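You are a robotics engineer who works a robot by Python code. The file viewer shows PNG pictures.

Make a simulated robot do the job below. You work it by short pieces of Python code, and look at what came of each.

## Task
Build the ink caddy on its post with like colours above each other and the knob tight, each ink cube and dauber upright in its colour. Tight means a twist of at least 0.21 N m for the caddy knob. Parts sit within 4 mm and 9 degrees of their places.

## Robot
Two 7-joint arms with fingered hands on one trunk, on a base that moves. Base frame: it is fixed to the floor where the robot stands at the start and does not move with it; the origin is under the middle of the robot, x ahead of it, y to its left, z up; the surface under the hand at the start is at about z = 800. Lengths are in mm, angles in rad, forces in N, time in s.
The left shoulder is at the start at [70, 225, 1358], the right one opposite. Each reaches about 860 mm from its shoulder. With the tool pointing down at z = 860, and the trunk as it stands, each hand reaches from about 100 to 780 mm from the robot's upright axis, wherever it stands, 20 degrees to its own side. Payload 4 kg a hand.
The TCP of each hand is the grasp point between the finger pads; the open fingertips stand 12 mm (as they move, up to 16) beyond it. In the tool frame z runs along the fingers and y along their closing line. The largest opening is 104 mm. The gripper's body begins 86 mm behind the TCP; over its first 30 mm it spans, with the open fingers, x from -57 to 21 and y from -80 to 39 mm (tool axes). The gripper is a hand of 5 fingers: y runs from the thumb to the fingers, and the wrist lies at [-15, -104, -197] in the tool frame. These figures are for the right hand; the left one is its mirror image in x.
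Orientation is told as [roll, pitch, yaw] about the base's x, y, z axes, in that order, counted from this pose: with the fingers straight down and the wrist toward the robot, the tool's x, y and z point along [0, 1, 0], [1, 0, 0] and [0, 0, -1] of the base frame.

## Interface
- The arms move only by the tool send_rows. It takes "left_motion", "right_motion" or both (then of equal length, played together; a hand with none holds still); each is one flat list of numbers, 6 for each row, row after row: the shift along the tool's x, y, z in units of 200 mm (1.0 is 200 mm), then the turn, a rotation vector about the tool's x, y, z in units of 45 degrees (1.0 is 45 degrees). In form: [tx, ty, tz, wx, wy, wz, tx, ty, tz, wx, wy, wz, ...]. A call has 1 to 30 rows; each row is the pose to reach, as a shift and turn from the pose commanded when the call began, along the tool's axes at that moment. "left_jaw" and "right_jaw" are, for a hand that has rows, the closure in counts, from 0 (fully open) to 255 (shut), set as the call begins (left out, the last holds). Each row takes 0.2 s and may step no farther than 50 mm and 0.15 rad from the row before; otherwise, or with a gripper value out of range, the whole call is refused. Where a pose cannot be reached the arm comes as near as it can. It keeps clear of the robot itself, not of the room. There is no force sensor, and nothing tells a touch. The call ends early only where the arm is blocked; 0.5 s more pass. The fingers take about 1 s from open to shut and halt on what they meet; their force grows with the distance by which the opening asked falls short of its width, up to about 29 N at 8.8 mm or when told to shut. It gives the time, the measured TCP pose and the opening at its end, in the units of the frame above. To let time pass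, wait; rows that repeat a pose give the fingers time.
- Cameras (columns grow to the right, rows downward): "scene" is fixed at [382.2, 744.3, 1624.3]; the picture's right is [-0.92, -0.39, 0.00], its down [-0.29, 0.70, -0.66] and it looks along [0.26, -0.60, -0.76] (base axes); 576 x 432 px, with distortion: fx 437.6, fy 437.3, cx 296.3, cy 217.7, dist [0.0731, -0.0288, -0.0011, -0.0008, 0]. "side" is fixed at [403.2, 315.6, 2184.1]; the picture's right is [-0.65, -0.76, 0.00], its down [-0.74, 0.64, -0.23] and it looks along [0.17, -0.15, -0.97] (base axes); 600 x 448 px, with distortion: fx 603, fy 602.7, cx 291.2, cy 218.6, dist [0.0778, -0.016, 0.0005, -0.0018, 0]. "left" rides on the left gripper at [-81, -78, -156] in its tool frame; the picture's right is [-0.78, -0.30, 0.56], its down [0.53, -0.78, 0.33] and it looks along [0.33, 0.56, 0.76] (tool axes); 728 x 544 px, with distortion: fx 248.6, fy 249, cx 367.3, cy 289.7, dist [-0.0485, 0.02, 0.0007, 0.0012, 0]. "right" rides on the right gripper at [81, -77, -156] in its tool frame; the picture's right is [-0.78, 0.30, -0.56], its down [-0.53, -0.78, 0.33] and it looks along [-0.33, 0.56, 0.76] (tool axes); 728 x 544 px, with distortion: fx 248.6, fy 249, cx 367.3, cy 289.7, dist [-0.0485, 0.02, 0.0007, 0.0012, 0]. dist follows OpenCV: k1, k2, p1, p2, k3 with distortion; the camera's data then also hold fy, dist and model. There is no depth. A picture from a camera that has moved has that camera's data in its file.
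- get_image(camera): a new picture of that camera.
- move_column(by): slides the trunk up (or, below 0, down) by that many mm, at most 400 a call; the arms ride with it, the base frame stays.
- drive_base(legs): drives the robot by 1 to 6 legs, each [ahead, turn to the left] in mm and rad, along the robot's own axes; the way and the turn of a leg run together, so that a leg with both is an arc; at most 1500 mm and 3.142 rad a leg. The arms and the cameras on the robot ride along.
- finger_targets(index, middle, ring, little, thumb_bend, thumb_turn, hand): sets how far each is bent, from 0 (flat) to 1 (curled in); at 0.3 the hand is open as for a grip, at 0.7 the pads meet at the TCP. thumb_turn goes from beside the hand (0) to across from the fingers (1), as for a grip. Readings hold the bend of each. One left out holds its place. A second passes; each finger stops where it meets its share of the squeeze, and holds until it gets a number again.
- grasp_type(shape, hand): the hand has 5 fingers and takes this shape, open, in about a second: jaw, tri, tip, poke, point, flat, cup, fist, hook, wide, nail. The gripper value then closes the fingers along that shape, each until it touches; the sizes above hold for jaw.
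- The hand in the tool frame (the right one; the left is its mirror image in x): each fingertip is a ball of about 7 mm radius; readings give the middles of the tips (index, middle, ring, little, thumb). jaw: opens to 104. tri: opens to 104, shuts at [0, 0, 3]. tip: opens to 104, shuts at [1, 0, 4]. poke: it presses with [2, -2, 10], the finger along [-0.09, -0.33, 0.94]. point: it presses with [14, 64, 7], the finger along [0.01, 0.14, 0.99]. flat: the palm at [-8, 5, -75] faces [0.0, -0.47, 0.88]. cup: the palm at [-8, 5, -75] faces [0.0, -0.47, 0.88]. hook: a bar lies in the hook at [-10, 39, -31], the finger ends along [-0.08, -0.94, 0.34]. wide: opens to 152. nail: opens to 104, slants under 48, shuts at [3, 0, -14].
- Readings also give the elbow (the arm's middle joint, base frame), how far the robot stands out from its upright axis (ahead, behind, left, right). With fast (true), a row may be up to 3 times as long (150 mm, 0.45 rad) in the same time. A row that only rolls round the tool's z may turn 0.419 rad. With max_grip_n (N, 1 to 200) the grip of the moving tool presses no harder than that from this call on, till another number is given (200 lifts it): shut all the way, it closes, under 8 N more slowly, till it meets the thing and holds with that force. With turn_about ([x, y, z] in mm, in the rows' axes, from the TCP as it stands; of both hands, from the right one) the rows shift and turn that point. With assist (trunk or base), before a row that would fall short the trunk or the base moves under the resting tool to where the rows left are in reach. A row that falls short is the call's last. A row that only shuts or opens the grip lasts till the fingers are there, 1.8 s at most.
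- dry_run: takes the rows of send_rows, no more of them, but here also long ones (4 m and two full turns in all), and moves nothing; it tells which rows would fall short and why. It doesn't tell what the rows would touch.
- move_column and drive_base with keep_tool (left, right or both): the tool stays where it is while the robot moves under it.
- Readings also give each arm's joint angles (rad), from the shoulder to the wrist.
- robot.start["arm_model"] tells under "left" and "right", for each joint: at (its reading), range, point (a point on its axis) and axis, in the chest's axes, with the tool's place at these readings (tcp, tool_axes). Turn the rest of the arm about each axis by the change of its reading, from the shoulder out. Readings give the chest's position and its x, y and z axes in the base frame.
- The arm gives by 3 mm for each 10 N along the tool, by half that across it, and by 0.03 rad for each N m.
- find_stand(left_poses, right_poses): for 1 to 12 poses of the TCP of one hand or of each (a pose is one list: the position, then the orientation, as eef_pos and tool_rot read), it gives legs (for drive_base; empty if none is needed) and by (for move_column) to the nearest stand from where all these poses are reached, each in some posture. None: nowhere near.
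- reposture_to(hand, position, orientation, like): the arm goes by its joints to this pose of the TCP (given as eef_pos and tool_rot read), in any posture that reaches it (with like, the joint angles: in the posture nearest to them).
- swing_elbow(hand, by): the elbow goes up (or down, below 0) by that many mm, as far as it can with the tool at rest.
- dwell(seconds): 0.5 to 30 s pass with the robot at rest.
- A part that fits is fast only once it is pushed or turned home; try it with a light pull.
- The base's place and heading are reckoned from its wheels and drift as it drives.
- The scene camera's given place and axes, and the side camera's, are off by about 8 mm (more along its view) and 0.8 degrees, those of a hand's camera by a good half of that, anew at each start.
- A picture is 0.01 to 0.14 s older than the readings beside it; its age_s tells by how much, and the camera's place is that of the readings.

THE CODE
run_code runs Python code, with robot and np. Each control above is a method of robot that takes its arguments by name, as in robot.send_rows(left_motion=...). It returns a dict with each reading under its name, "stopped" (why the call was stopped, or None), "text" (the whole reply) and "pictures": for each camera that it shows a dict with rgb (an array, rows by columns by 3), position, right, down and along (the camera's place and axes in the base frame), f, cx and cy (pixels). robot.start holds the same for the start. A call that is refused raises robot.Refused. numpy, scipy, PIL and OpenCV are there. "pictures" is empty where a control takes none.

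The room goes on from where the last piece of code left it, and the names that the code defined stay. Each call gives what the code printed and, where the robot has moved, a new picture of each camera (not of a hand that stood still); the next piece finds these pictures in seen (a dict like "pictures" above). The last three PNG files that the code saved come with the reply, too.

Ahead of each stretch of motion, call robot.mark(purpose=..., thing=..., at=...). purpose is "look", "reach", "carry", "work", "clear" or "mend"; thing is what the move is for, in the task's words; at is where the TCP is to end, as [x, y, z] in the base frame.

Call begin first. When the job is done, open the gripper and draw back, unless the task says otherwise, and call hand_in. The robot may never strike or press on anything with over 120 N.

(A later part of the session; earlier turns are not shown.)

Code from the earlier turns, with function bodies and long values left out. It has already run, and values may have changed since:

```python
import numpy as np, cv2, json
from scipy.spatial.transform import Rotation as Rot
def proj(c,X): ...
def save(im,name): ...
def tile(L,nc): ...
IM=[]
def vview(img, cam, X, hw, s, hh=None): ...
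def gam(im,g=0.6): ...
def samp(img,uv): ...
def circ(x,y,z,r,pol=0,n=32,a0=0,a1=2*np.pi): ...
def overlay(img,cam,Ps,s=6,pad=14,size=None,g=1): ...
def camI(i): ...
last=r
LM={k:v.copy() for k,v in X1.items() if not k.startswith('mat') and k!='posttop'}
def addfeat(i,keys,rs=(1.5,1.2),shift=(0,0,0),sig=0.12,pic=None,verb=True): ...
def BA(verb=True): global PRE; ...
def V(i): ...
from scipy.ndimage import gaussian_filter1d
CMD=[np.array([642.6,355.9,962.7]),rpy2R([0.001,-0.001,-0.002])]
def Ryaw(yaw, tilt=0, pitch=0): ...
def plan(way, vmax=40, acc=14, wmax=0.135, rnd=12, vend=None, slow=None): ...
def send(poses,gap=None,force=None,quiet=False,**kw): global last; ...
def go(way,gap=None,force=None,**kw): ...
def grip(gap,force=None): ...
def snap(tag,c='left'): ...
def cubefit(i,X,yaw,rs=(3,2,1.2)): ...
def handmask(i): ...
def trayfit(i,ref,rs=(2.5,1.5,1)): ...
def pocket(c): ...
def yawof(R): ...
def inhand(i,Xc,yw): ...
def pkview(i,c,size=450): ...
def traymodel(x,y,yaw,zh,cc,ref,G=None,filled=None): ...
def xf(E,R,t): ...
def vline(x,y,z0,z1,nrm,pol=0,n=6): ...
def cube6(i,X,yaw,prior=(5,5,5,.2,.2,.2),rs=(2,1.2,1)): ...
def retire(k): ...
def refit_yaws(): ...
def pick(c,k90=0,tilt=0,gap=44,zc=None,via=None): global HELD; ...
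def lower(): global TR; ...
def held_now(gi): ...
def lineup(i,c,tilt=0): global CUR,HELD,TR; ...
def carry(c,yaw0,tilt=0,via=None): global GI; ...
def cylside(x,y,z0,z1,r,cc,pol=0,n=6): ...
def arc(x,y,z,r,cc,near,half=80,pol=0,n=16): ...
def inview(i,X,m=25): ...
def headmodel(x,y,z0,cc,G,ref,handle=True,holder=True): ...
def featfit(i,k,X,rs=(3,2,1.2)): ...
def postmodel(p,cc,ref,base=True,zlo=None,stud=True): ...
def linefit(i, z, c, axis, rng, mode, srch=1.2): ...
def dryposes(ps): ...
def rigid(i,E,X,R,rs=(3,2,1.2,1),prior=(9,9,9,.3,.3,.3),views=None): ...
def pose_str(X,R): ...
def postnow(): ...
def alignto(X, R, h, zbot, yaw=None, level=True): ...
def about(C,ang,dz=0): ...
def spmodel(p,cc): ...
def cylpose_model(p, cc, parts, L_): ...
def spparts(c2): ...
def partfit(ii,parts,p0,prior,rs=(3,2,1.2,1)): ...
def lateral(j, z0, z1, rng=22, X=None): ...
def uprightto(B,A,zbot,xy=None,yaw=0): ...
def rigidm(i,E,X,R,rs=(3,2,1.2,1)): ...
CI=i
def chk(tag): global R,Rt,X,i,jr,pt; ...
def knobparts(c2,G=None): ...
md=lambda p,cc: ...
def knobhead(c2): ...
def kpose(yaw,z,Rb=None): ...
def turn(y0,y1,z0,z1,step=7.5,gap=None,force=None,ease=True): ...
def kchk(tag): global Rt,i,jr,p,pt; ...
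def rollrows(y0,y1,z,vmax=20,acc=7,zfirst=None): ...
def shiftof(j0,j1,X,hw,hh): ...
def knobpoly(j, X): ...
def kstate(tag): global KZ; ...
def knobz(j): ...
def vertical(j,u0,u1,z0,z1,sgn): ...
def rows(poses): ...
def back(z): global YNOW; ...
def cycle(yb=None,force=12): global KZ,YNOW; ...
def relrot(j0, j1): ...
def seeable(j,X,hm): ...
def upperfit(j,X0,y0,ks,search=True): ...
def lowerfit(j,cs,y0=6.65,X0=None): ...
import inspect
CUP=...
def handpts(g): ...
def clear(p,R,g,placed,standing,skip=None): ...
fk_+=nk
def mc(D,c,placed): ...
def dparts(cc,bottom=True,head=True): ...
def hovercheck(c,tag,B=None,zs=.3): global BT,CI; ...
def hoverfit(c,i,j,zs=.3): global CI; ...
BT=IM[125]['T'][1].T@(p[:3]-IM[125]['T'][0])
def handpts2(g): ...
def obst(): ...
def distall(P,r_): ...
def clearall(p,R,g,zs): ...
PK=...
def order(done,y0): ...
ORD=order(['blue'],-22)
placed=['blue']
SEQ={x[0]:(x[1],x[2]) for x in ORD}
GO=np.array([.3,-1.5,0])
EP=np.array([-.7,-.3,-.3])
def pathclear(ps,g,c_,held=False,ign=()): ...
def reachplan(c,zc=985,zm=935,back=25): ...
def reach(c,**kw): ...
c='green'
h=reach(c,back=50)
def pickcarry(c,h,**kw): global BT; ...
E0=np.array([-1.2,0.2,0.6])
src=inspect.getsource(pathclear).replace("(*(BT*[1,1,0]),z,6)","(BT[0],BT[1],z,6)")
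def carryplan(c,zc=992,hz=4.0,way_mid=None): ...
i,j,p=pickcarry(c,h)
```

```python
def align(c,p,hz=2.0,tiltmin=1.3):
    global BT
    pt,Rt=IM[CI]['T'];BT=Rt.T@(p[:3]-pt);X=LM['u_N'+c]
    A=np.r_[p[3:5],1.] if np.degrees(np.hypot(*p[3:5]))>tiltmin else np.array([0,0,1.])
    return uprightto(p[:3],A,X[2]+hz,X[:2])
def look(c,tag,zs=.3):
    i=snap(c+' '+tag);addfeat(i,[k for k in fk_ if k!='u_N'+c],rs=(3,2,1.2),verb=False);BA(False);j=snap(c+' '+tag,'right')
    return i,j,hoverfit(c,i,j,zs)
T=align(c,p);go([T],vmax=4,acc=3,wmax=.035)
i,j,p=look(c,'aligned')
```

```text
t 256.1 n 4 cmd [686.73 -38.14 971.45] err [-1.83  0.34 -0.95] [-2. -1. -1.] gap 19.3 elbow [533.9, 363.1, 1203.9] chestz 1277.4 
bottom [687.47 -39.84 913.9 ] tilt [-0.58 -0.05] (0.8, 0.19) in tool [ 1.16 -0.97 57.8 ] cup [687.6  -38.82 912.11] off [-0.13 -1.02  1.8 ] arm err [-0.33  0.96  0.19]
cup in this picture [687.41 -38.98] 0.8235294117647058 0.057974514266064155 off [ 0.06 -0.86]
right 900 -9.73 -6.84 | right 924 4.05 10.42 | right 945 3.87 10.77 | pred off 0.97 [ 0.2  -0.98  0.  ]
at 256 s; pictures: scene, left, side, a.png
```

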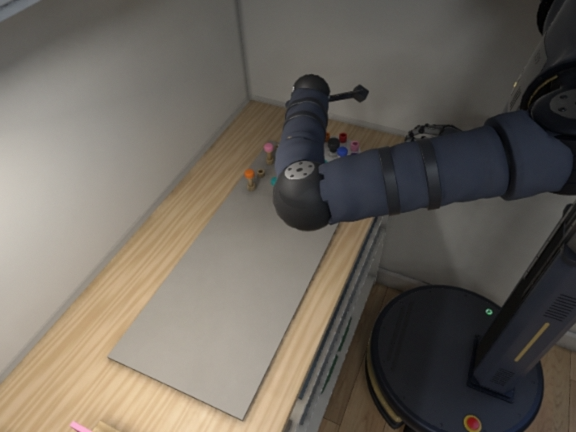

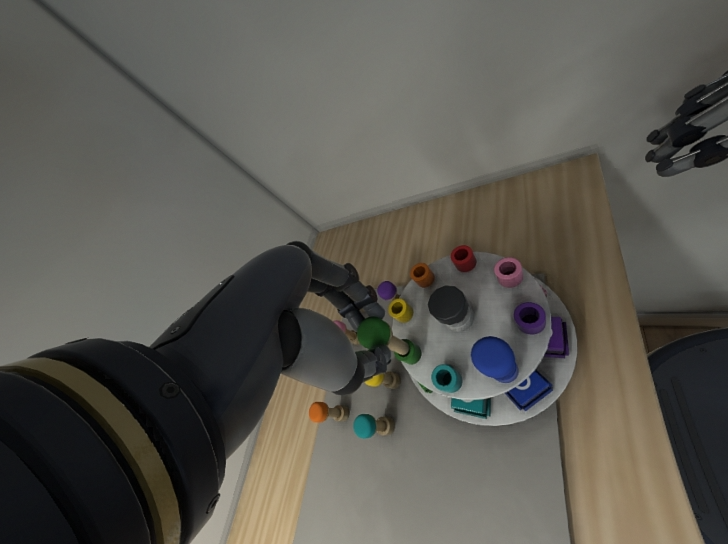

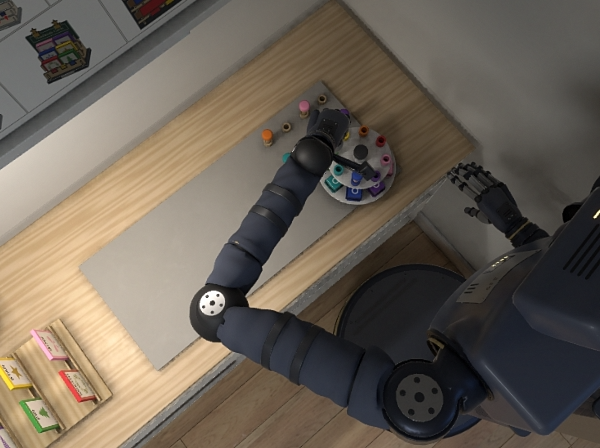

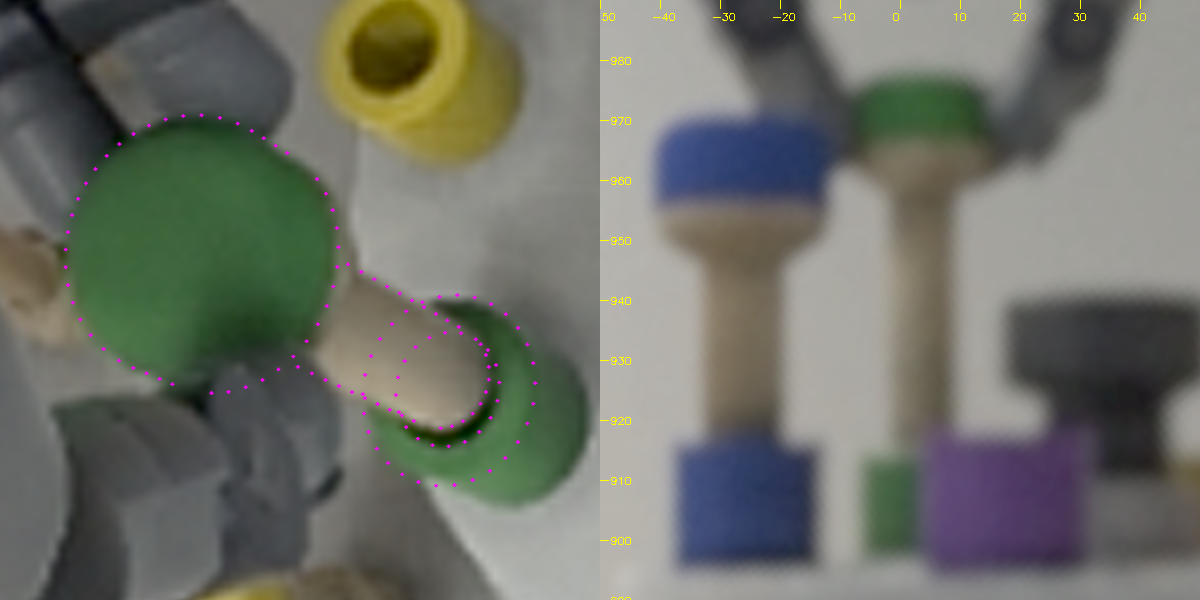

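```python
def mouth(c,p,k=0.75,add=(0,0),depth=3.0):
    global BT
    pt,Rt=IM[CI]['T'];BT=Rt.T@(p[:3]-pt)
    d=LM['u_N'+c]-p[:3];R=CMD[1];P0_=CMD[0].copy();dx=k*d[:2]+add
    go([(P0_+[*dx,d[2]+1.2],R),(P0_+[*dx,d[2]-depth],R)],vmax=2.5,acc=3,rnd=0)
    i=snap(c+' in mouth');addfeat(i,[k for k in fk_ if k!='u_N'+c],rs=(3,2,1.2),verb=False);BA(False);j=snap(c+' in mouth','right');return state(c,i,j)
def state(c,i,j):
    pt,Rt=IM[i]['T'];X=LM['u_N'+c];A=IM[CI]['T'][1].T@np.r_[p[3:5],1.];hd0=BT+54*A/np.linalg.norm(A);Hw=pt+Rt@hd0
    ph,inl,med,Ps=featfit(i,'d_',Hw,rs=(3,2,1.2))
    print('arm err',pt-CMD[0],'bottom by grip',pt+Rt@BT-X,'head shift in hand',Rt.T@np.r_[ph[:2]-Hw[:2],0],round(inl,2),'head off cup',ph[:2]-X[:2])
    save(np.hstack([overlay(*V(i),np.vstack([Ps,circ(*X,6.6,0,20)[0]]),size=600,pad=10,g=.6),gam(vview(IM[j]['pic']['rgb'],camI(j),[*X[:2],940],50,6,50),.6)]),'a.png')
    return pt+Rt@BT
B=mouth(c,p,k=.7)
```

```text
t 257.0 n 3 cmd [686.83 -37.43 966.66] err [-1.73  0.53  0.14] [-2. -1. -1.] gap 19.4 elbow [535.1, 363.9, 1205.0] chestz 1277.4 
arm err [-0.39  1.18  0.11] bottom by grip [-0.15 -0.01 -3.09] head shift in hand [-0.04 -0.01  0.  ] 0.74 head off cup [-0.69 -0.16]
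at 257 s; pictures: scene, left, side, a.png
```

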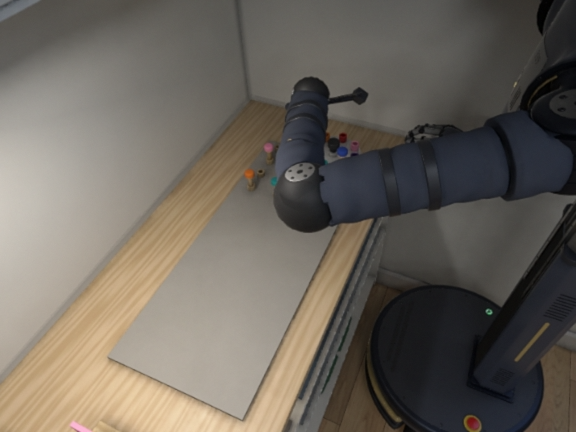

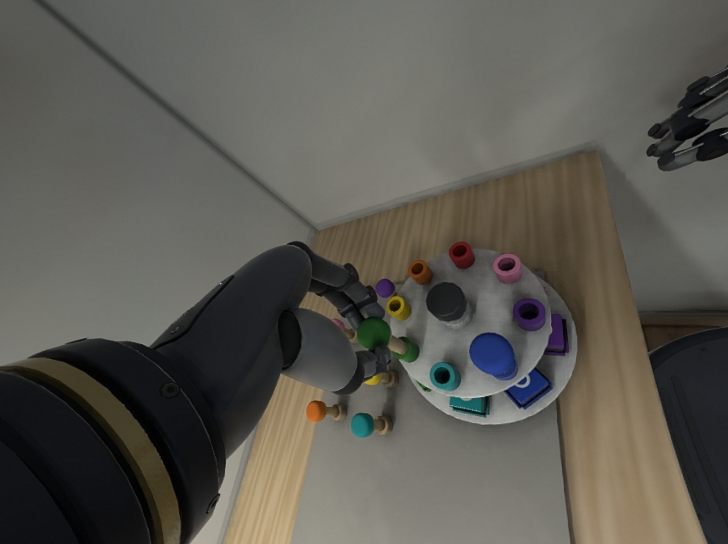

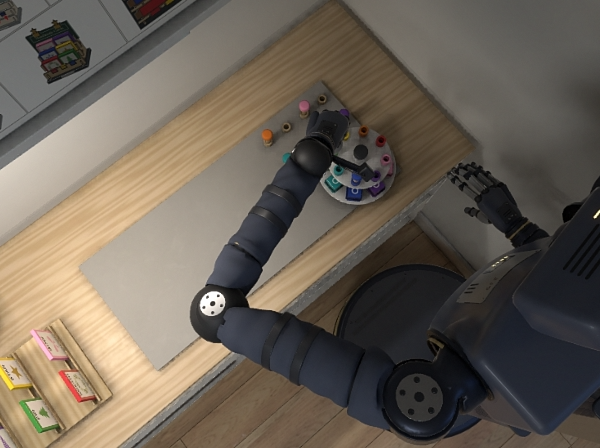

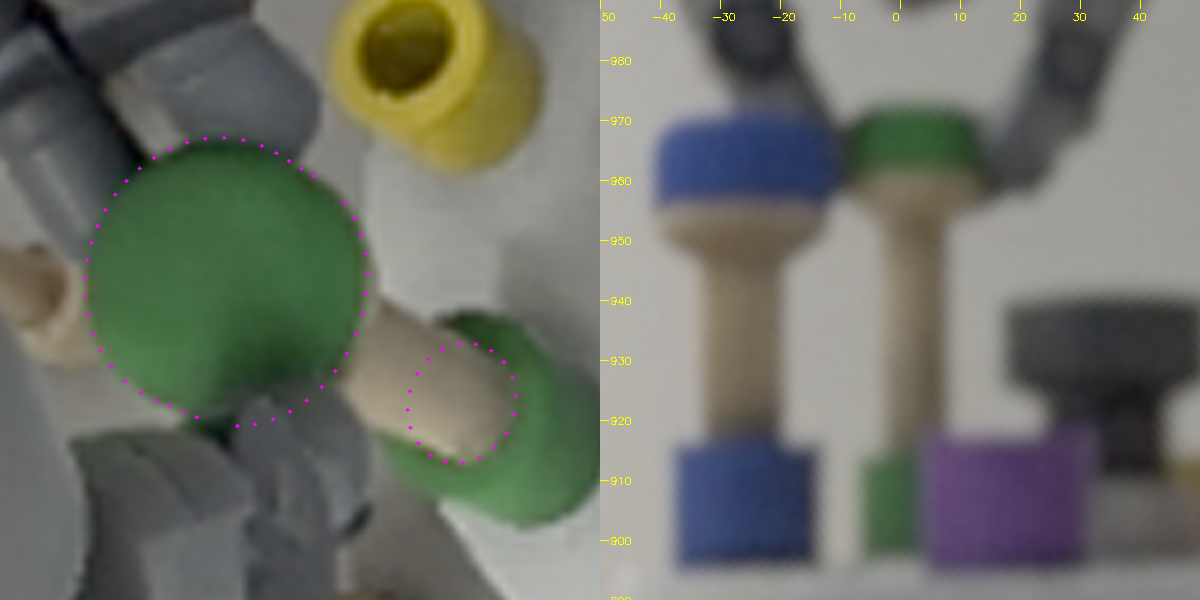

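```python
RES={}
def seat(c,B,gap=37):
    X=LM['u_N'+c];go([(CMD[0]+[0,0,893.8-B[2]],CMD[1])],vmax=5,acc=4,slow=(3,2))
    i=snap(c+' seated');addfeat(i,[k for k in fk_ if k!='u_N'+c],rs=(3,2,1.2),verb=False);BA(False);j=snap(c+' seated','right');B=state(c,i,j)
    assert B[2]<896.5
    robot.mark(purpose='clear',thing=c+' dauber',at=[round(CMD[0][0],1),round(CMD[0][1],1),985])
    grip(gap,10);placed.append(c);retire('u_N'+c)
    i=snap(c+' released');addfeat(i,fk_,rs=(3,2,1.2),verb=False);BA(False);j=snap(c+' released','right')
    p,q,Ps=partfit([i],lambda cc:dparts(cc,False),np.r_[X[:2],894.4,0,0],(.3,.3,.3,.1,.1));print('stands',p[:3],q,'tilt',np.degrees(p[3:]));RES[c]=p
    save(np.hstack([overlay(*V(i),np.vstack([Ps[0],circ(*X,6.6,0,20)[0]]),size=600,pad=14,g=.6),gam(vview(IM[j]['pic']['rgb'],camI(j),[*X[:2],930],75,4,75),.6)]),'a.png')
retire('u_Nblue')
seat(c,B)
for bk in(0,10,25): reachplan('purple',back=bk,zm=945)
```

```text
t 258.3 n 5 cmd [686.83 -37.43 951.44] err [-1.43  1.43  1.26] [-2. -1. -1.] gap 18.3 elbow [533.6, 363.8, 1194.8] chestz 1277.4 
arm err [-1.07  0.94  1.4 ] bottom by grip [ -0.84  -0.31 -16.94] head shift in hand [ 0.14 -0.51 -0.04] 0.8 head off cup [-1.48  0.09]
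t 259.7 n 1 cmd [686.83 -37.43 951.44] err [-1.93  0.13 -0.34] [-2. -1. -1.] gap 36.6 elbow [534.7, 360.4, 1195.2] chestz 1277.4 
stands [687.65 -38.63 895.03] (0.85, 0.13) tilt [-0.6  -0.58]
rows 11 clear (7.3, 'd red', 10, array([ 750., -130.,  865.]))
rows 11 clear (7.3, 'd red', 10, array([ 750., -130.,  865.]))
rows 11 clear (7.3, 'd red', 10, array([ 750., -130.,  865.]))
at 260 s; pictures: scene, left, side, a.png
```

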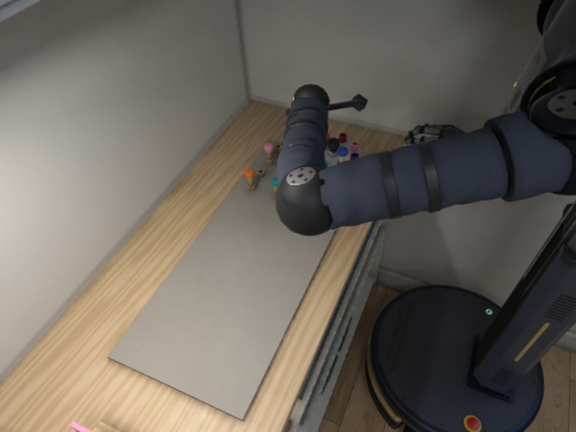

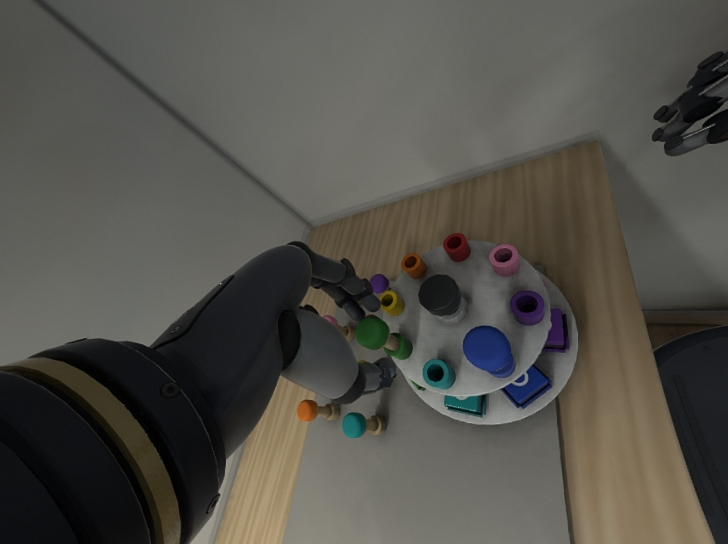

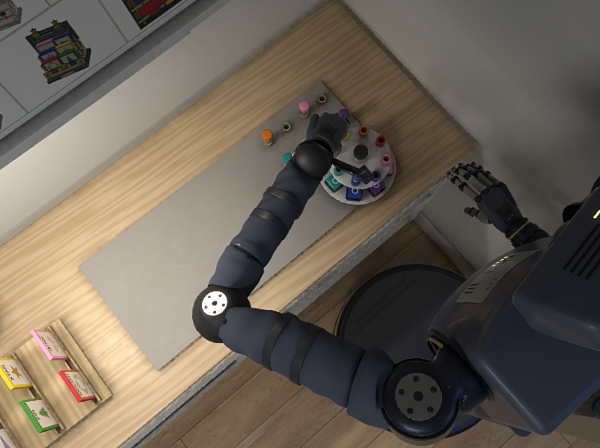

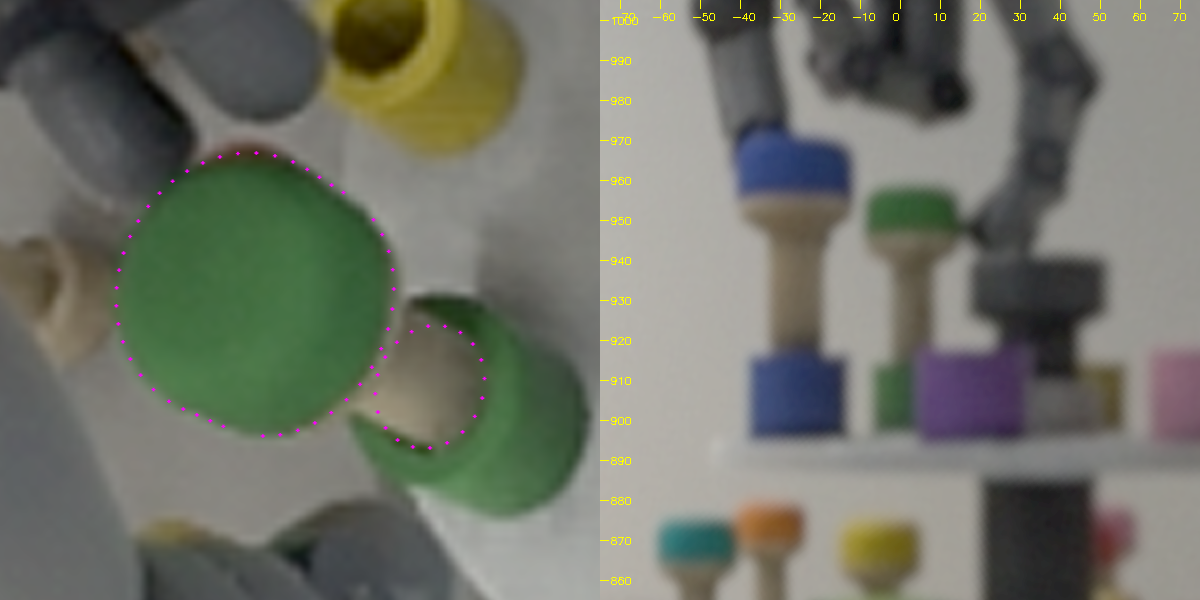

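```python
c='purple';GO=np.array([.3,-1.0,0]);EP=np.array([-.6,0,0]);h=reach(c,back=10,zm=945)
```

```text
rows 11 clear (7.1, 'd red', 10, array([ 750., -130.,  865.]))
every row is in reach

t 262.4 n 11 cmd [ 750.26 -129.55  864.8 ] err [-3.36 -0.55  1.2 ] [-1. -0. -4.] gap 36.7 elbow [547.9, 200.2, 1148.1] chestz 1276.8 
145 d_red(0.7,0.1) u_Nred(0.4,-0.1) u_Norange(0.5,0.1) u_Nyellow(0.5,0.5) u_Npink(0.2,-0.2)
head in tool [ 0.94 -0.65  3.94] 0.98 0.12 moved [ 0.05 -0.16] tool [ 749.02 -129.47  865.14] arm err [-1.24  0.08  0.34] joints [1.159, -0.005, -1.557, 0.862, 1.658, -0.775, -0.709]
at 262 s; pictures: scene, left, side, a.png
```

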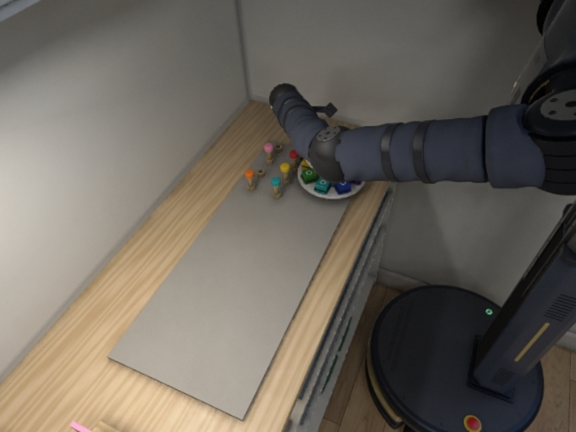

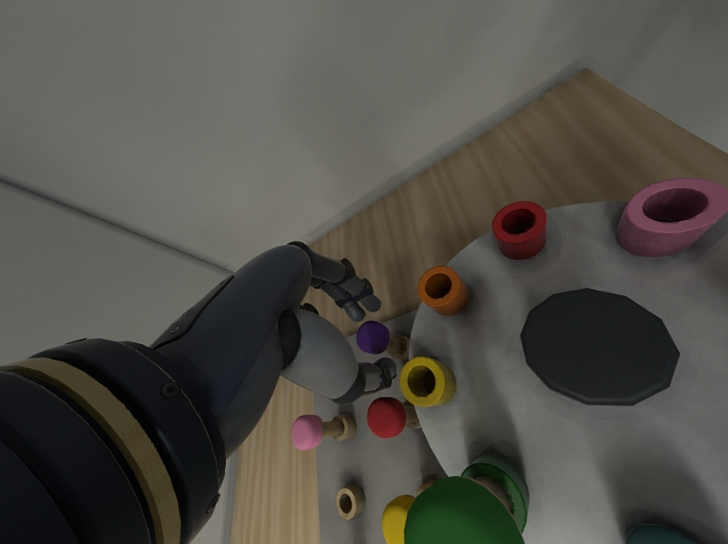

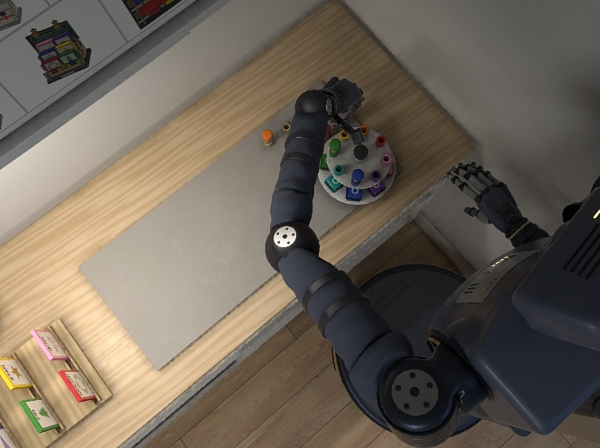

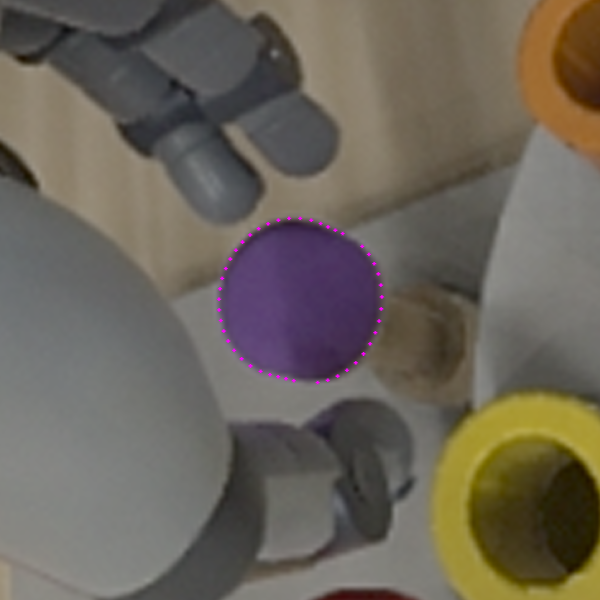

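```python
E0=np.array([-1.0,0.8,0.6]);i,j,p=pickcarry(c,h,zc=1004)
```

```text
rows 14 first steps [2.0, 7.0, 14.6, 35.9] clear (10.9, 'knob', 9, array([ 611.,  -80., 1004.]))
every row is in reach

t 263.9 n 1 cmd [ 750.26 -129.55  864.8 ] err [-3.26 -0.45  0.7 ] [-1. -1. -4.] gap 17.2 elbow [547.9, 200.2, 1148.1] chestz 1276.8 
t 267.1 n 14 cmd [585.48 -70.87 973.75] err [-0.38  1.67  0.65] [-0. -0. -7.] gap 17.0 elbow [547.2, 341.4, 1214.2] chestz 1276.4 
147 d_orange(0.9,0.2) d_teal(0.7,0.3) u_Norange(0.9,0.4) u_Nteal(0.8,0.5) u_Npink(1.0,0.3)
bottom [587.41 -68.23 917.87] tilt [-0.42 -0.31] (0.8, 0.1) in tool [ 2.44 -0.53 56.31] cup [584.79 -69.95 912.22] off [2.62 1.72 5.64] arm err [-0.25  1.22  0.42]
cup in this picture [584.99 -70.06] 0.9411764705882353 0.04149668033320379 off [2.42 1.83]
right 900 -10.6 6.74 | right 924 -6.52 4.52 | right 945 2.38 10.87 | pred off -1.25 [ 0.17 -0.99  0.  ]
at 267 s; pictures: scene, left, side, a.png
```

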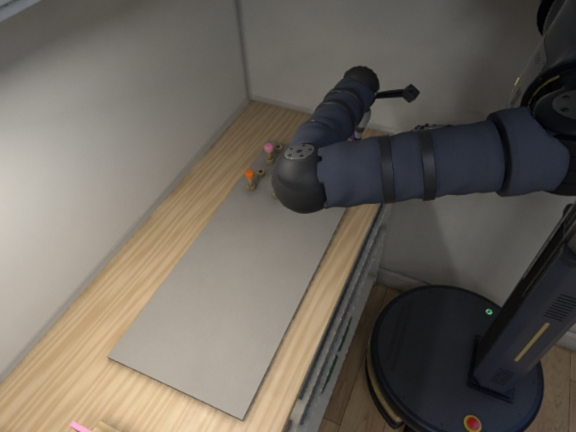

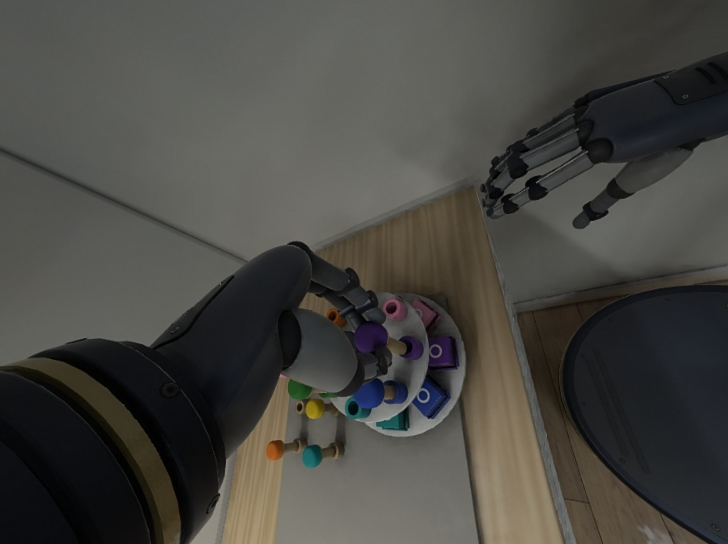

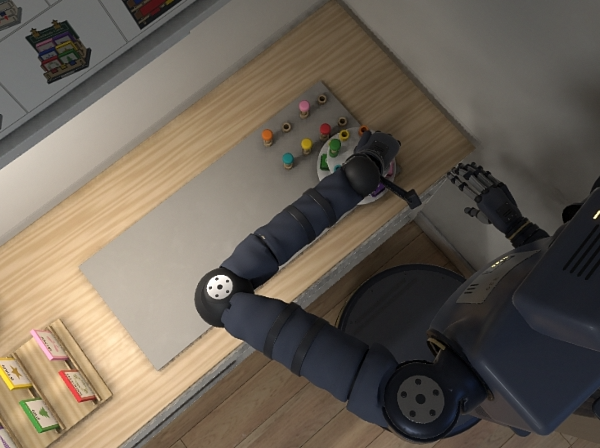

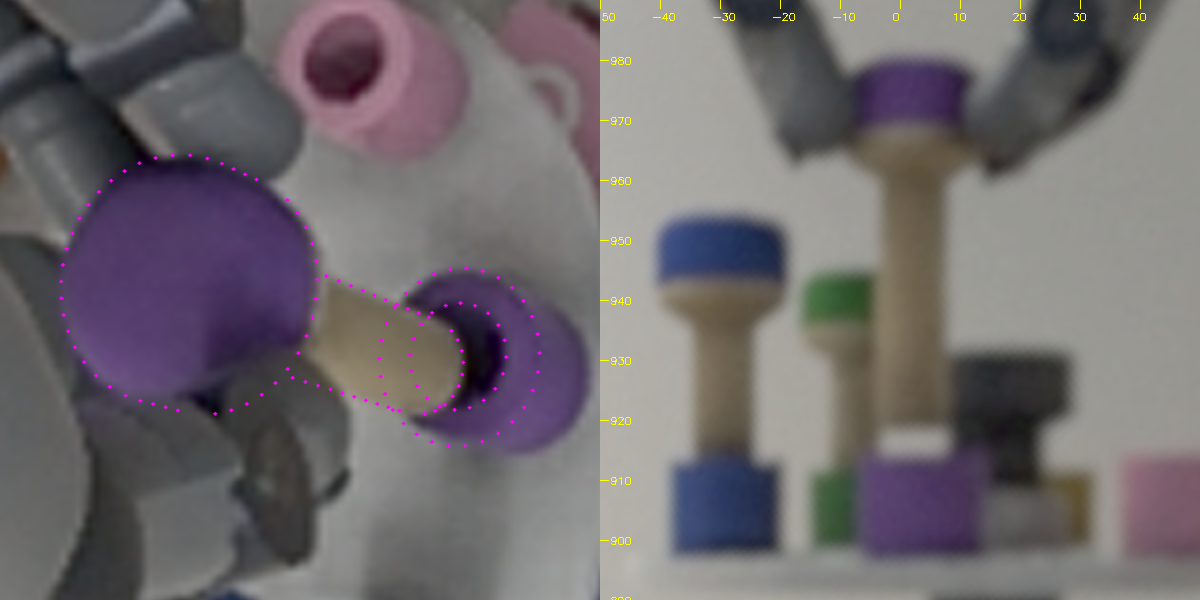

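```python
def ztop(j,X,z0,z1):
    C=camI(j);v=np.r_[X[:2],0]-C[1];v[2]=0;v/=np.linalg.norm(v);e=np.array([v[1],-v[0],0]);z=np.arange(z0,z1,.1)
    g=sum(samp(IM[j]['pic']['rgb'],proj(C,np.r_[X[:2],0]+u*e+z[:,None]*[0,0,1.])).mean(1) for u in(1,2.5,4,5.5))/4
    m=np.gradient(gaussian_filter1d(g,4,mode='nearest'));k=np.argmax(m);w=np.clip(m-.6*m[k],0,None)*(np.abs(z-z[k])<3);return (w*z).sum()/w.sum()
print('blue',ztop(126,CUP['blue'],975,990)-918.15,'green',ztop(136,CUP['green'],972,988)-916.24,'purple top',ztop(j,CUP['purple'],972,988))
p=hoverfit(c,i,j,zs=.01)
T=align(c,p);print(T[0]-CMD[0])
```

```text
blue 64.52589828662803 green 63.72240941972916 purple top 980.5574225906291
bottom [588.22 -68.61 916.04] tilt [ 0.01 -0.53] (0.74, 0.17) in tool [ 3.07  0.1  58.14] cup [584.79 -69.95 912.22] off [3.43 1.34 3.81] arm err [-0.25  1.22  0.42]
cup in this picture [584.99 -70.06] 0.9411764705882353 0.04149668033320379 off [3.23 1.45]
right 900 -10.6 6.74 | right 924 -6.52 4.52 | right 945 2.38 10.87 | pred off -0.74 [ 0.17 -0.99  0.  ]
[-3.43 -1.34 -1.81]
at 267 s; pictures: a.png
```

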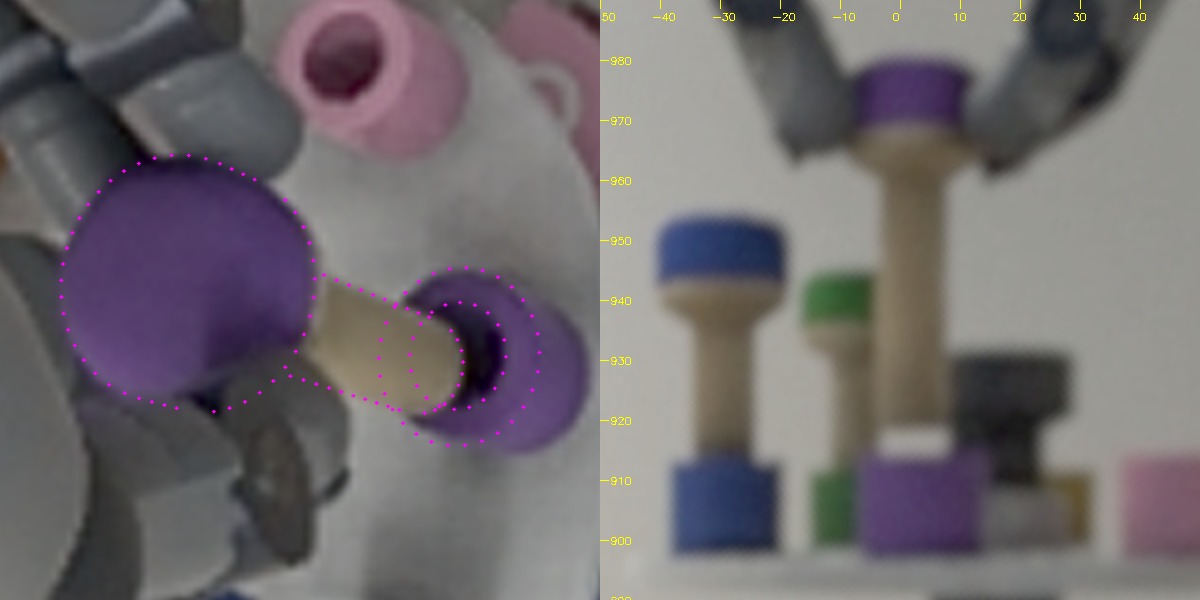

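```python
T=(CMD[0]+(T[0]-CMD[0])*[.88,.8,1],T[1]);go([T],vmax=3,acc=3)
i,j,p=look(c,'aligned',zs=.01);print(ztop(j,CUP[c],970,988)-64.3,last['left_fingertips'])
save(tile([gam(cv2.resize(IM[k]['pic']['rgb'][290:390,330:430],None,fx=4,fy=4,interpolation=cv2.INTER_CUBIC),.6) for k in(146,147,i)],3),'b.png')
```

```text
t 267.9 n 2 cmd [582.46 -71.93 971.94] err [-2.36 -0.07  0.36] [-0. -0. -7.] gap 17.0 elbow [547.3, 337.3, 1211.4] chestz 1276.4 
bottom [584.2  -70.75 914.78] tilt [ 0.03 -0.57] (0.78, 0.22) in tool [ 3.14  0.01 58.14] cup [584.78 -69.95 912.21] off [-0.59 -0.79  2.57] arm err [-1.23  0.12  0.98]
cup in this picture [584.59 -70.35] 0.8235294117647058 0.050172644637946524 off [-0.39 -0.39]
right 900 -10.73 6.51 | right 924 -2.28 -3.18 | right 945 3.63 11.03 | pred off 0.68 [ 0.17 -0.99  0.  ]
915.8541307407125 [[-8.6, 13.3, 3.4], [8.8, 15.5, 4.1], [25.2, -4.1, -65.2], [36.8, -4.7, -70.2], [-0.4, -18.8, 3.1]]
at 268 s; pictures: scene, left, side, a.png, b.png
```

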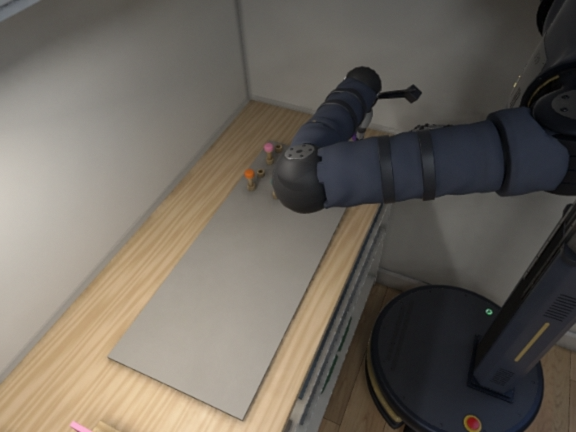

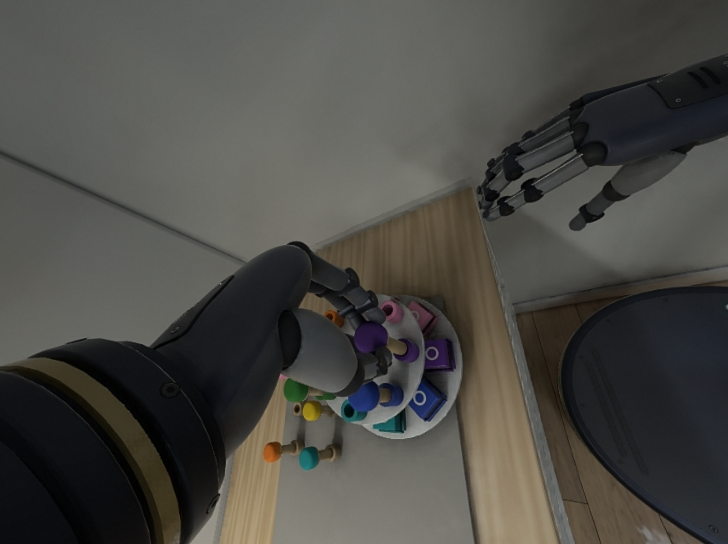

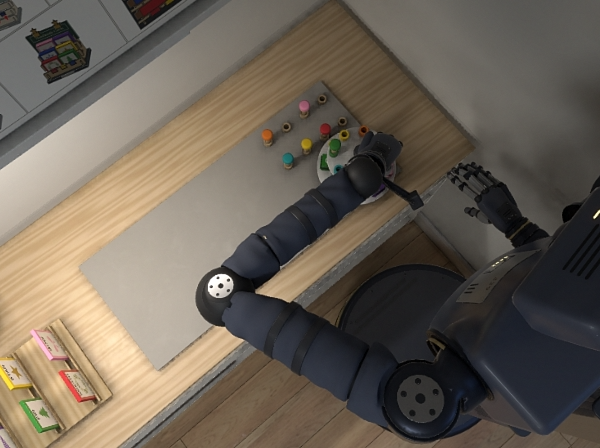

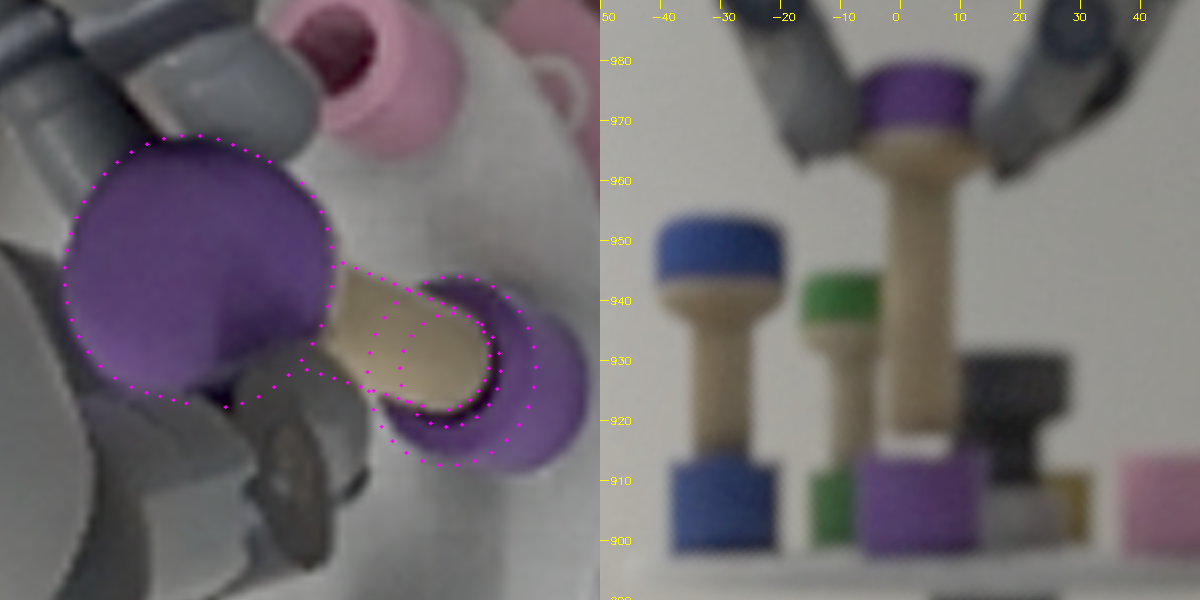

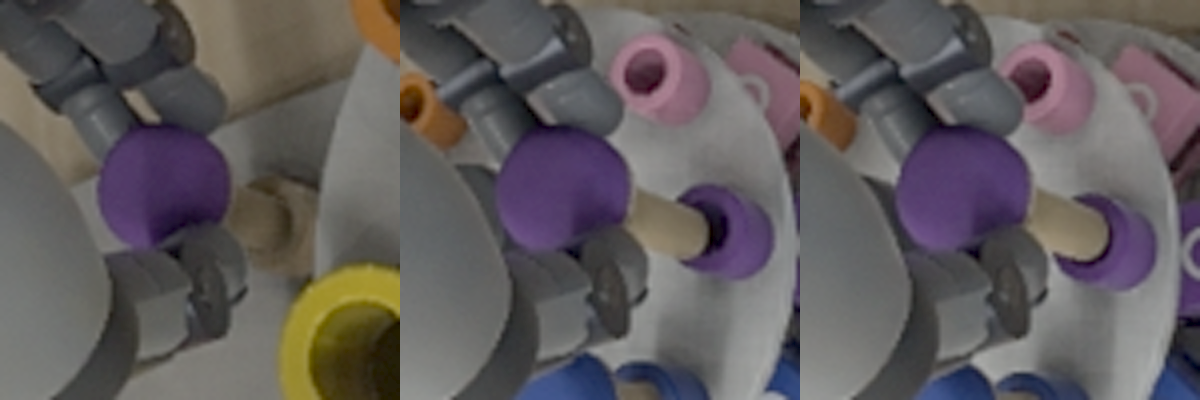

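```python
B=mouth(c,p,k=0,add=(.5,.35),depth=3.5)
```

```text
t 269.0 n 4 cmd [582.96 -71.58 965.87] err [-1.76 -0.02 -0.77] [-0. -0. -7.] gap 16.8 elbow [545.9, 338.5, 1208.9] chestz 1276.4 
arm err [-0.35  1.11  0.17] bottom by grip [ 0.89  0.5  -4.27] head shift in hand [0.38 0.11 0.  ] 0.7 head off cup [1.24 0.03]
at 269 s; pictures: scene, left, side, a.png
```

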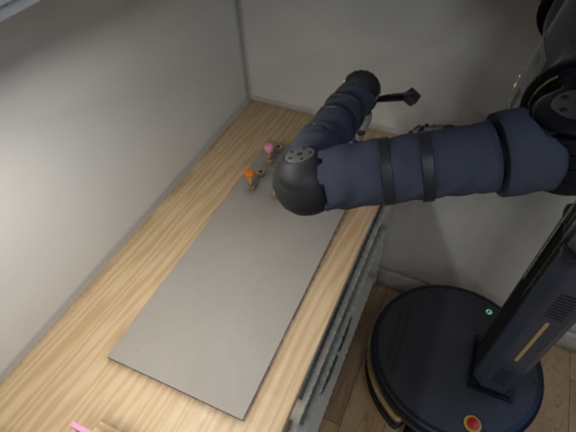

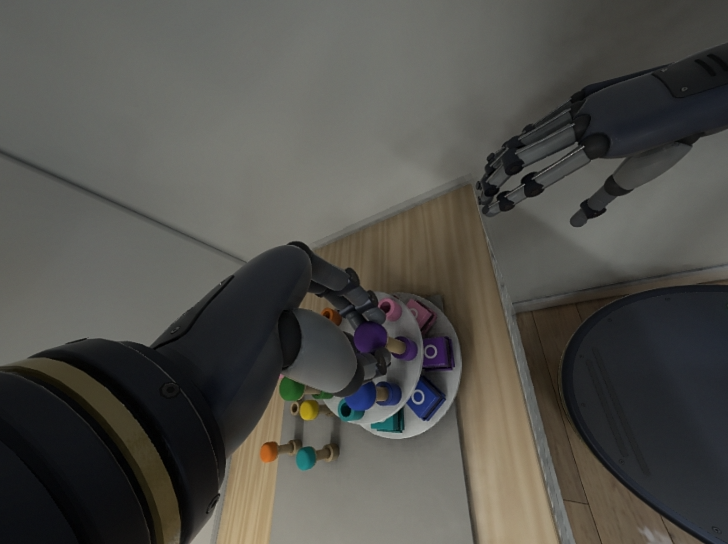

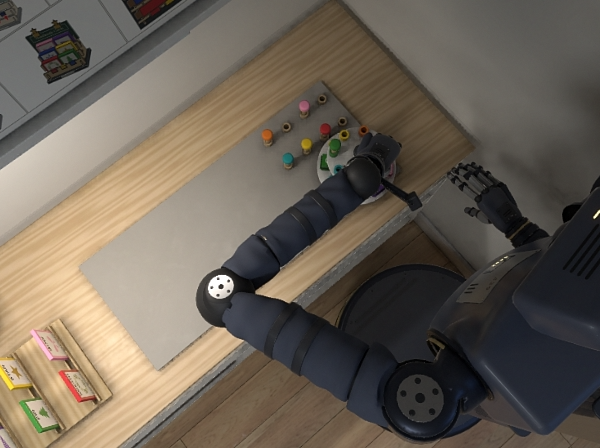

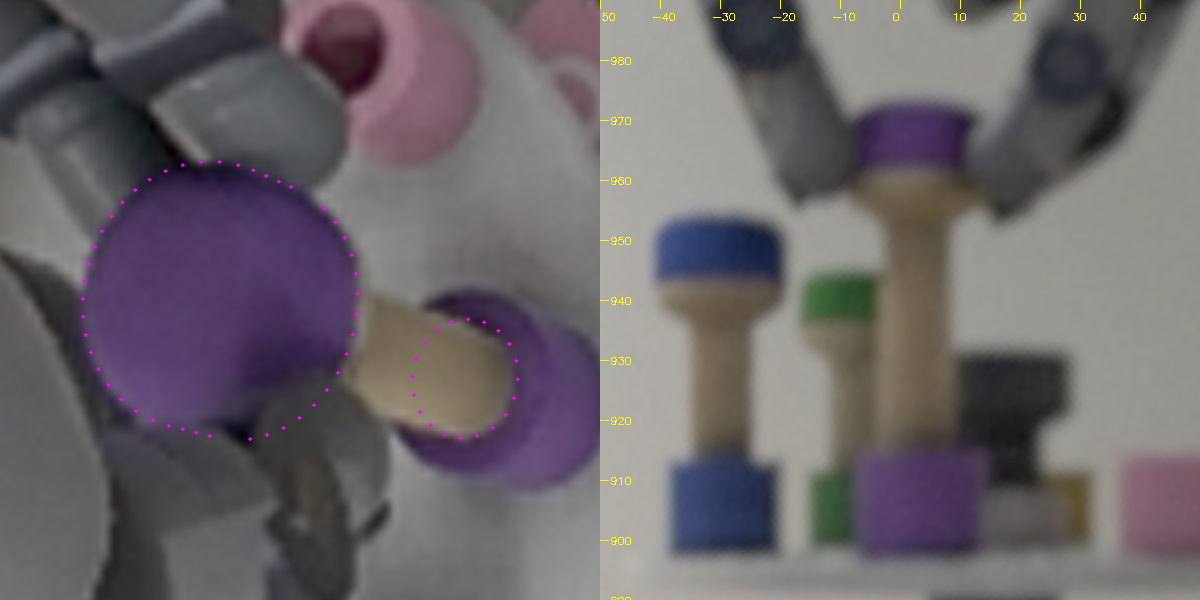

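```python
src=inspect.getsource(seat).replace("CMD[0]+[0,0,893.8-B[2]]","CMD[0]+[*np.clip(.6*(X-B)[:2],-.6,.6),893.7-B[2]]");exec(src)
seat(c,B+[0,0,.4])
for bk in(0,10,25): reachplan('yellow',back=bk,zm=945)
```

```text
t 270.5 n 5 cmd [582.43 -71.88 951.27] err [-1.83  0.78  0.83] [-0. -2. -7.] gap 16.8 elbow [548.8, 340.3, 1200.8] chestz 1279.5 
arm err [-1.    0.88  0.78] bottom by grip [ -0.28  -0.07 -18.26] head shift in hand [0.47 0.25 0.  ] 0.72 head off cup [ 0.19 -0.61]
t 272.0 n 1 cmd [582.43 -71.88 951.27] err [-2.23  0.78 -0.87] [-0. -0. -7.] gap 38.6 elbow [548.8, 340.3, 1200.8] chestz 1279.4 
stands [584.74 -70.12 894.56] (1.0, 0.12) tilt [-0.12  0.15]
rows 13 clear (13.9, 'head green', 10, array([753., -17., 879.]))
rows 13 clear (13.9, 'head green', 10, array([753., -17., 879.]))
rows 13 clear (13.9, 'head green', 10, array([753., -17., 880.]))
at 272 s; pictures: scene, left, side, a.png
```

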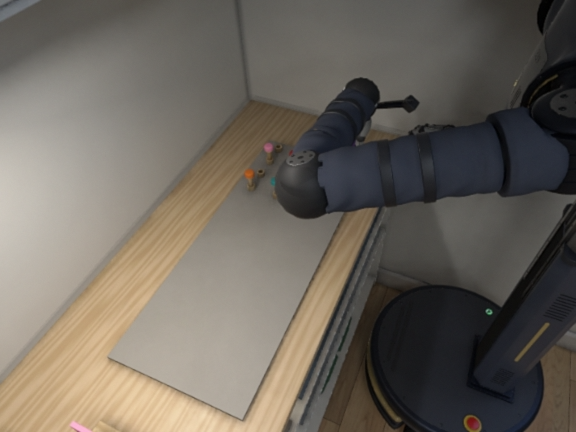

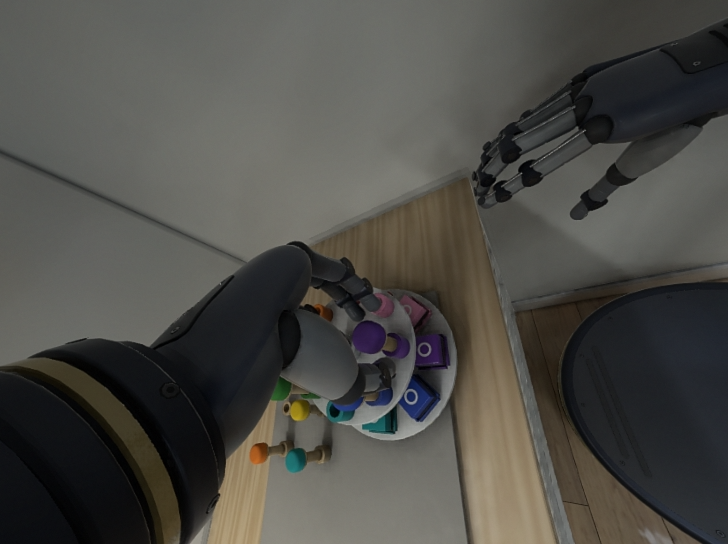

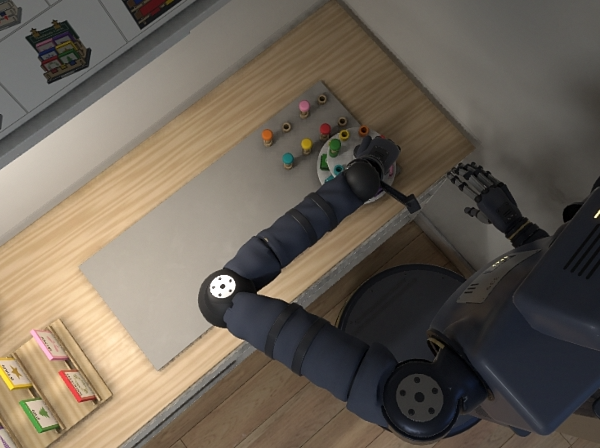

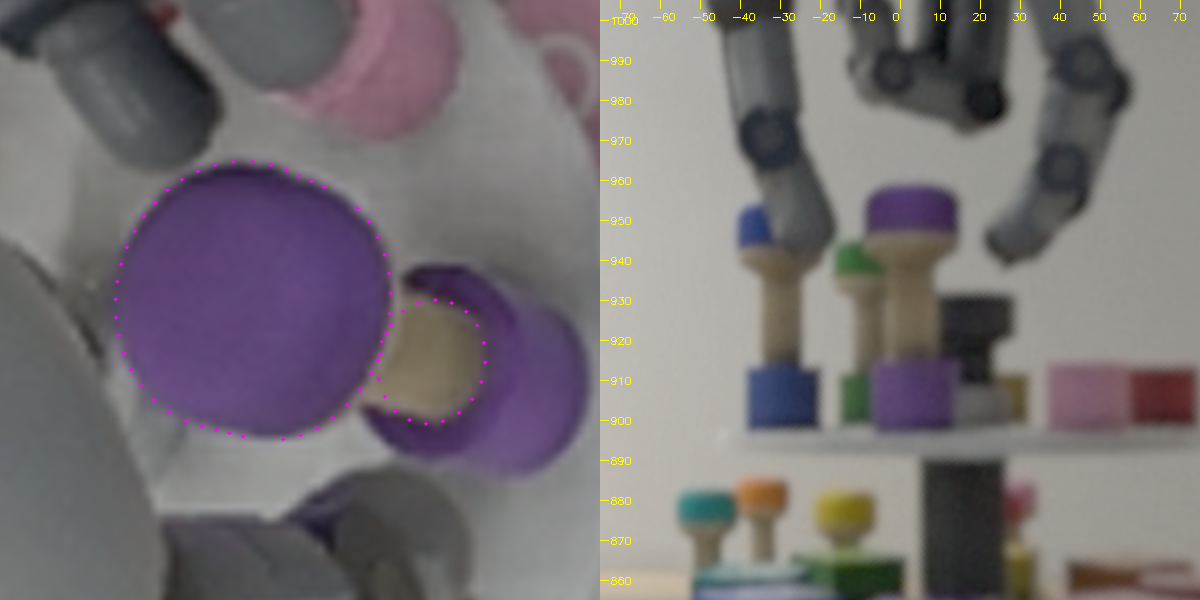

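```python
c='yellow'
for y in(-30,-40,-50): print(y,mc(PK[c,y],c,set(placed)))
SEQ[c]=(-38,-30);GO=np.array([-.1,-1.0,0]);EP=np.array([-.8,0,0]);h=reach(c,back=0,zm=945,zc=988)
```

```text
-30 (np.float64(13.537061653416814), 'low')
-40 (np.float64(16.38662545075176), 'd red')
-50 (np.float64(10.905350527585838), 'd red')
rows 13 clear (15.7, 'head blue', 0, array([582., -72., 958.]))
every row is in reach

t 275.1 n 13 cmd [753.68 -17.01 864.8 ] err [-0.58 -0.09  0.5 ] [ 2.  3. -8.] gap 39.0 elbow [538.0, 321.0, 1164.9] chestz 1277.5 
157 u_Nred(0.1,-0.6) u_Norange(0.1,-0.4) u_Nyellow(0.1,-0.2) u_Nteal(-0.3,-0.2)
head in tool [-0.96 -0.98  3.8 ] 0.65 0.09 moved [ 0.05 -0.4 ] tool [753.46 -16.74 865.  ] arm err [-0.23  0.27  0.2 ] joints [1.203, 0.353, -1.709, 1.412, 0.834, -0.717, 0.709]
at 275 s; pictures: scene, left, side, a.png
```

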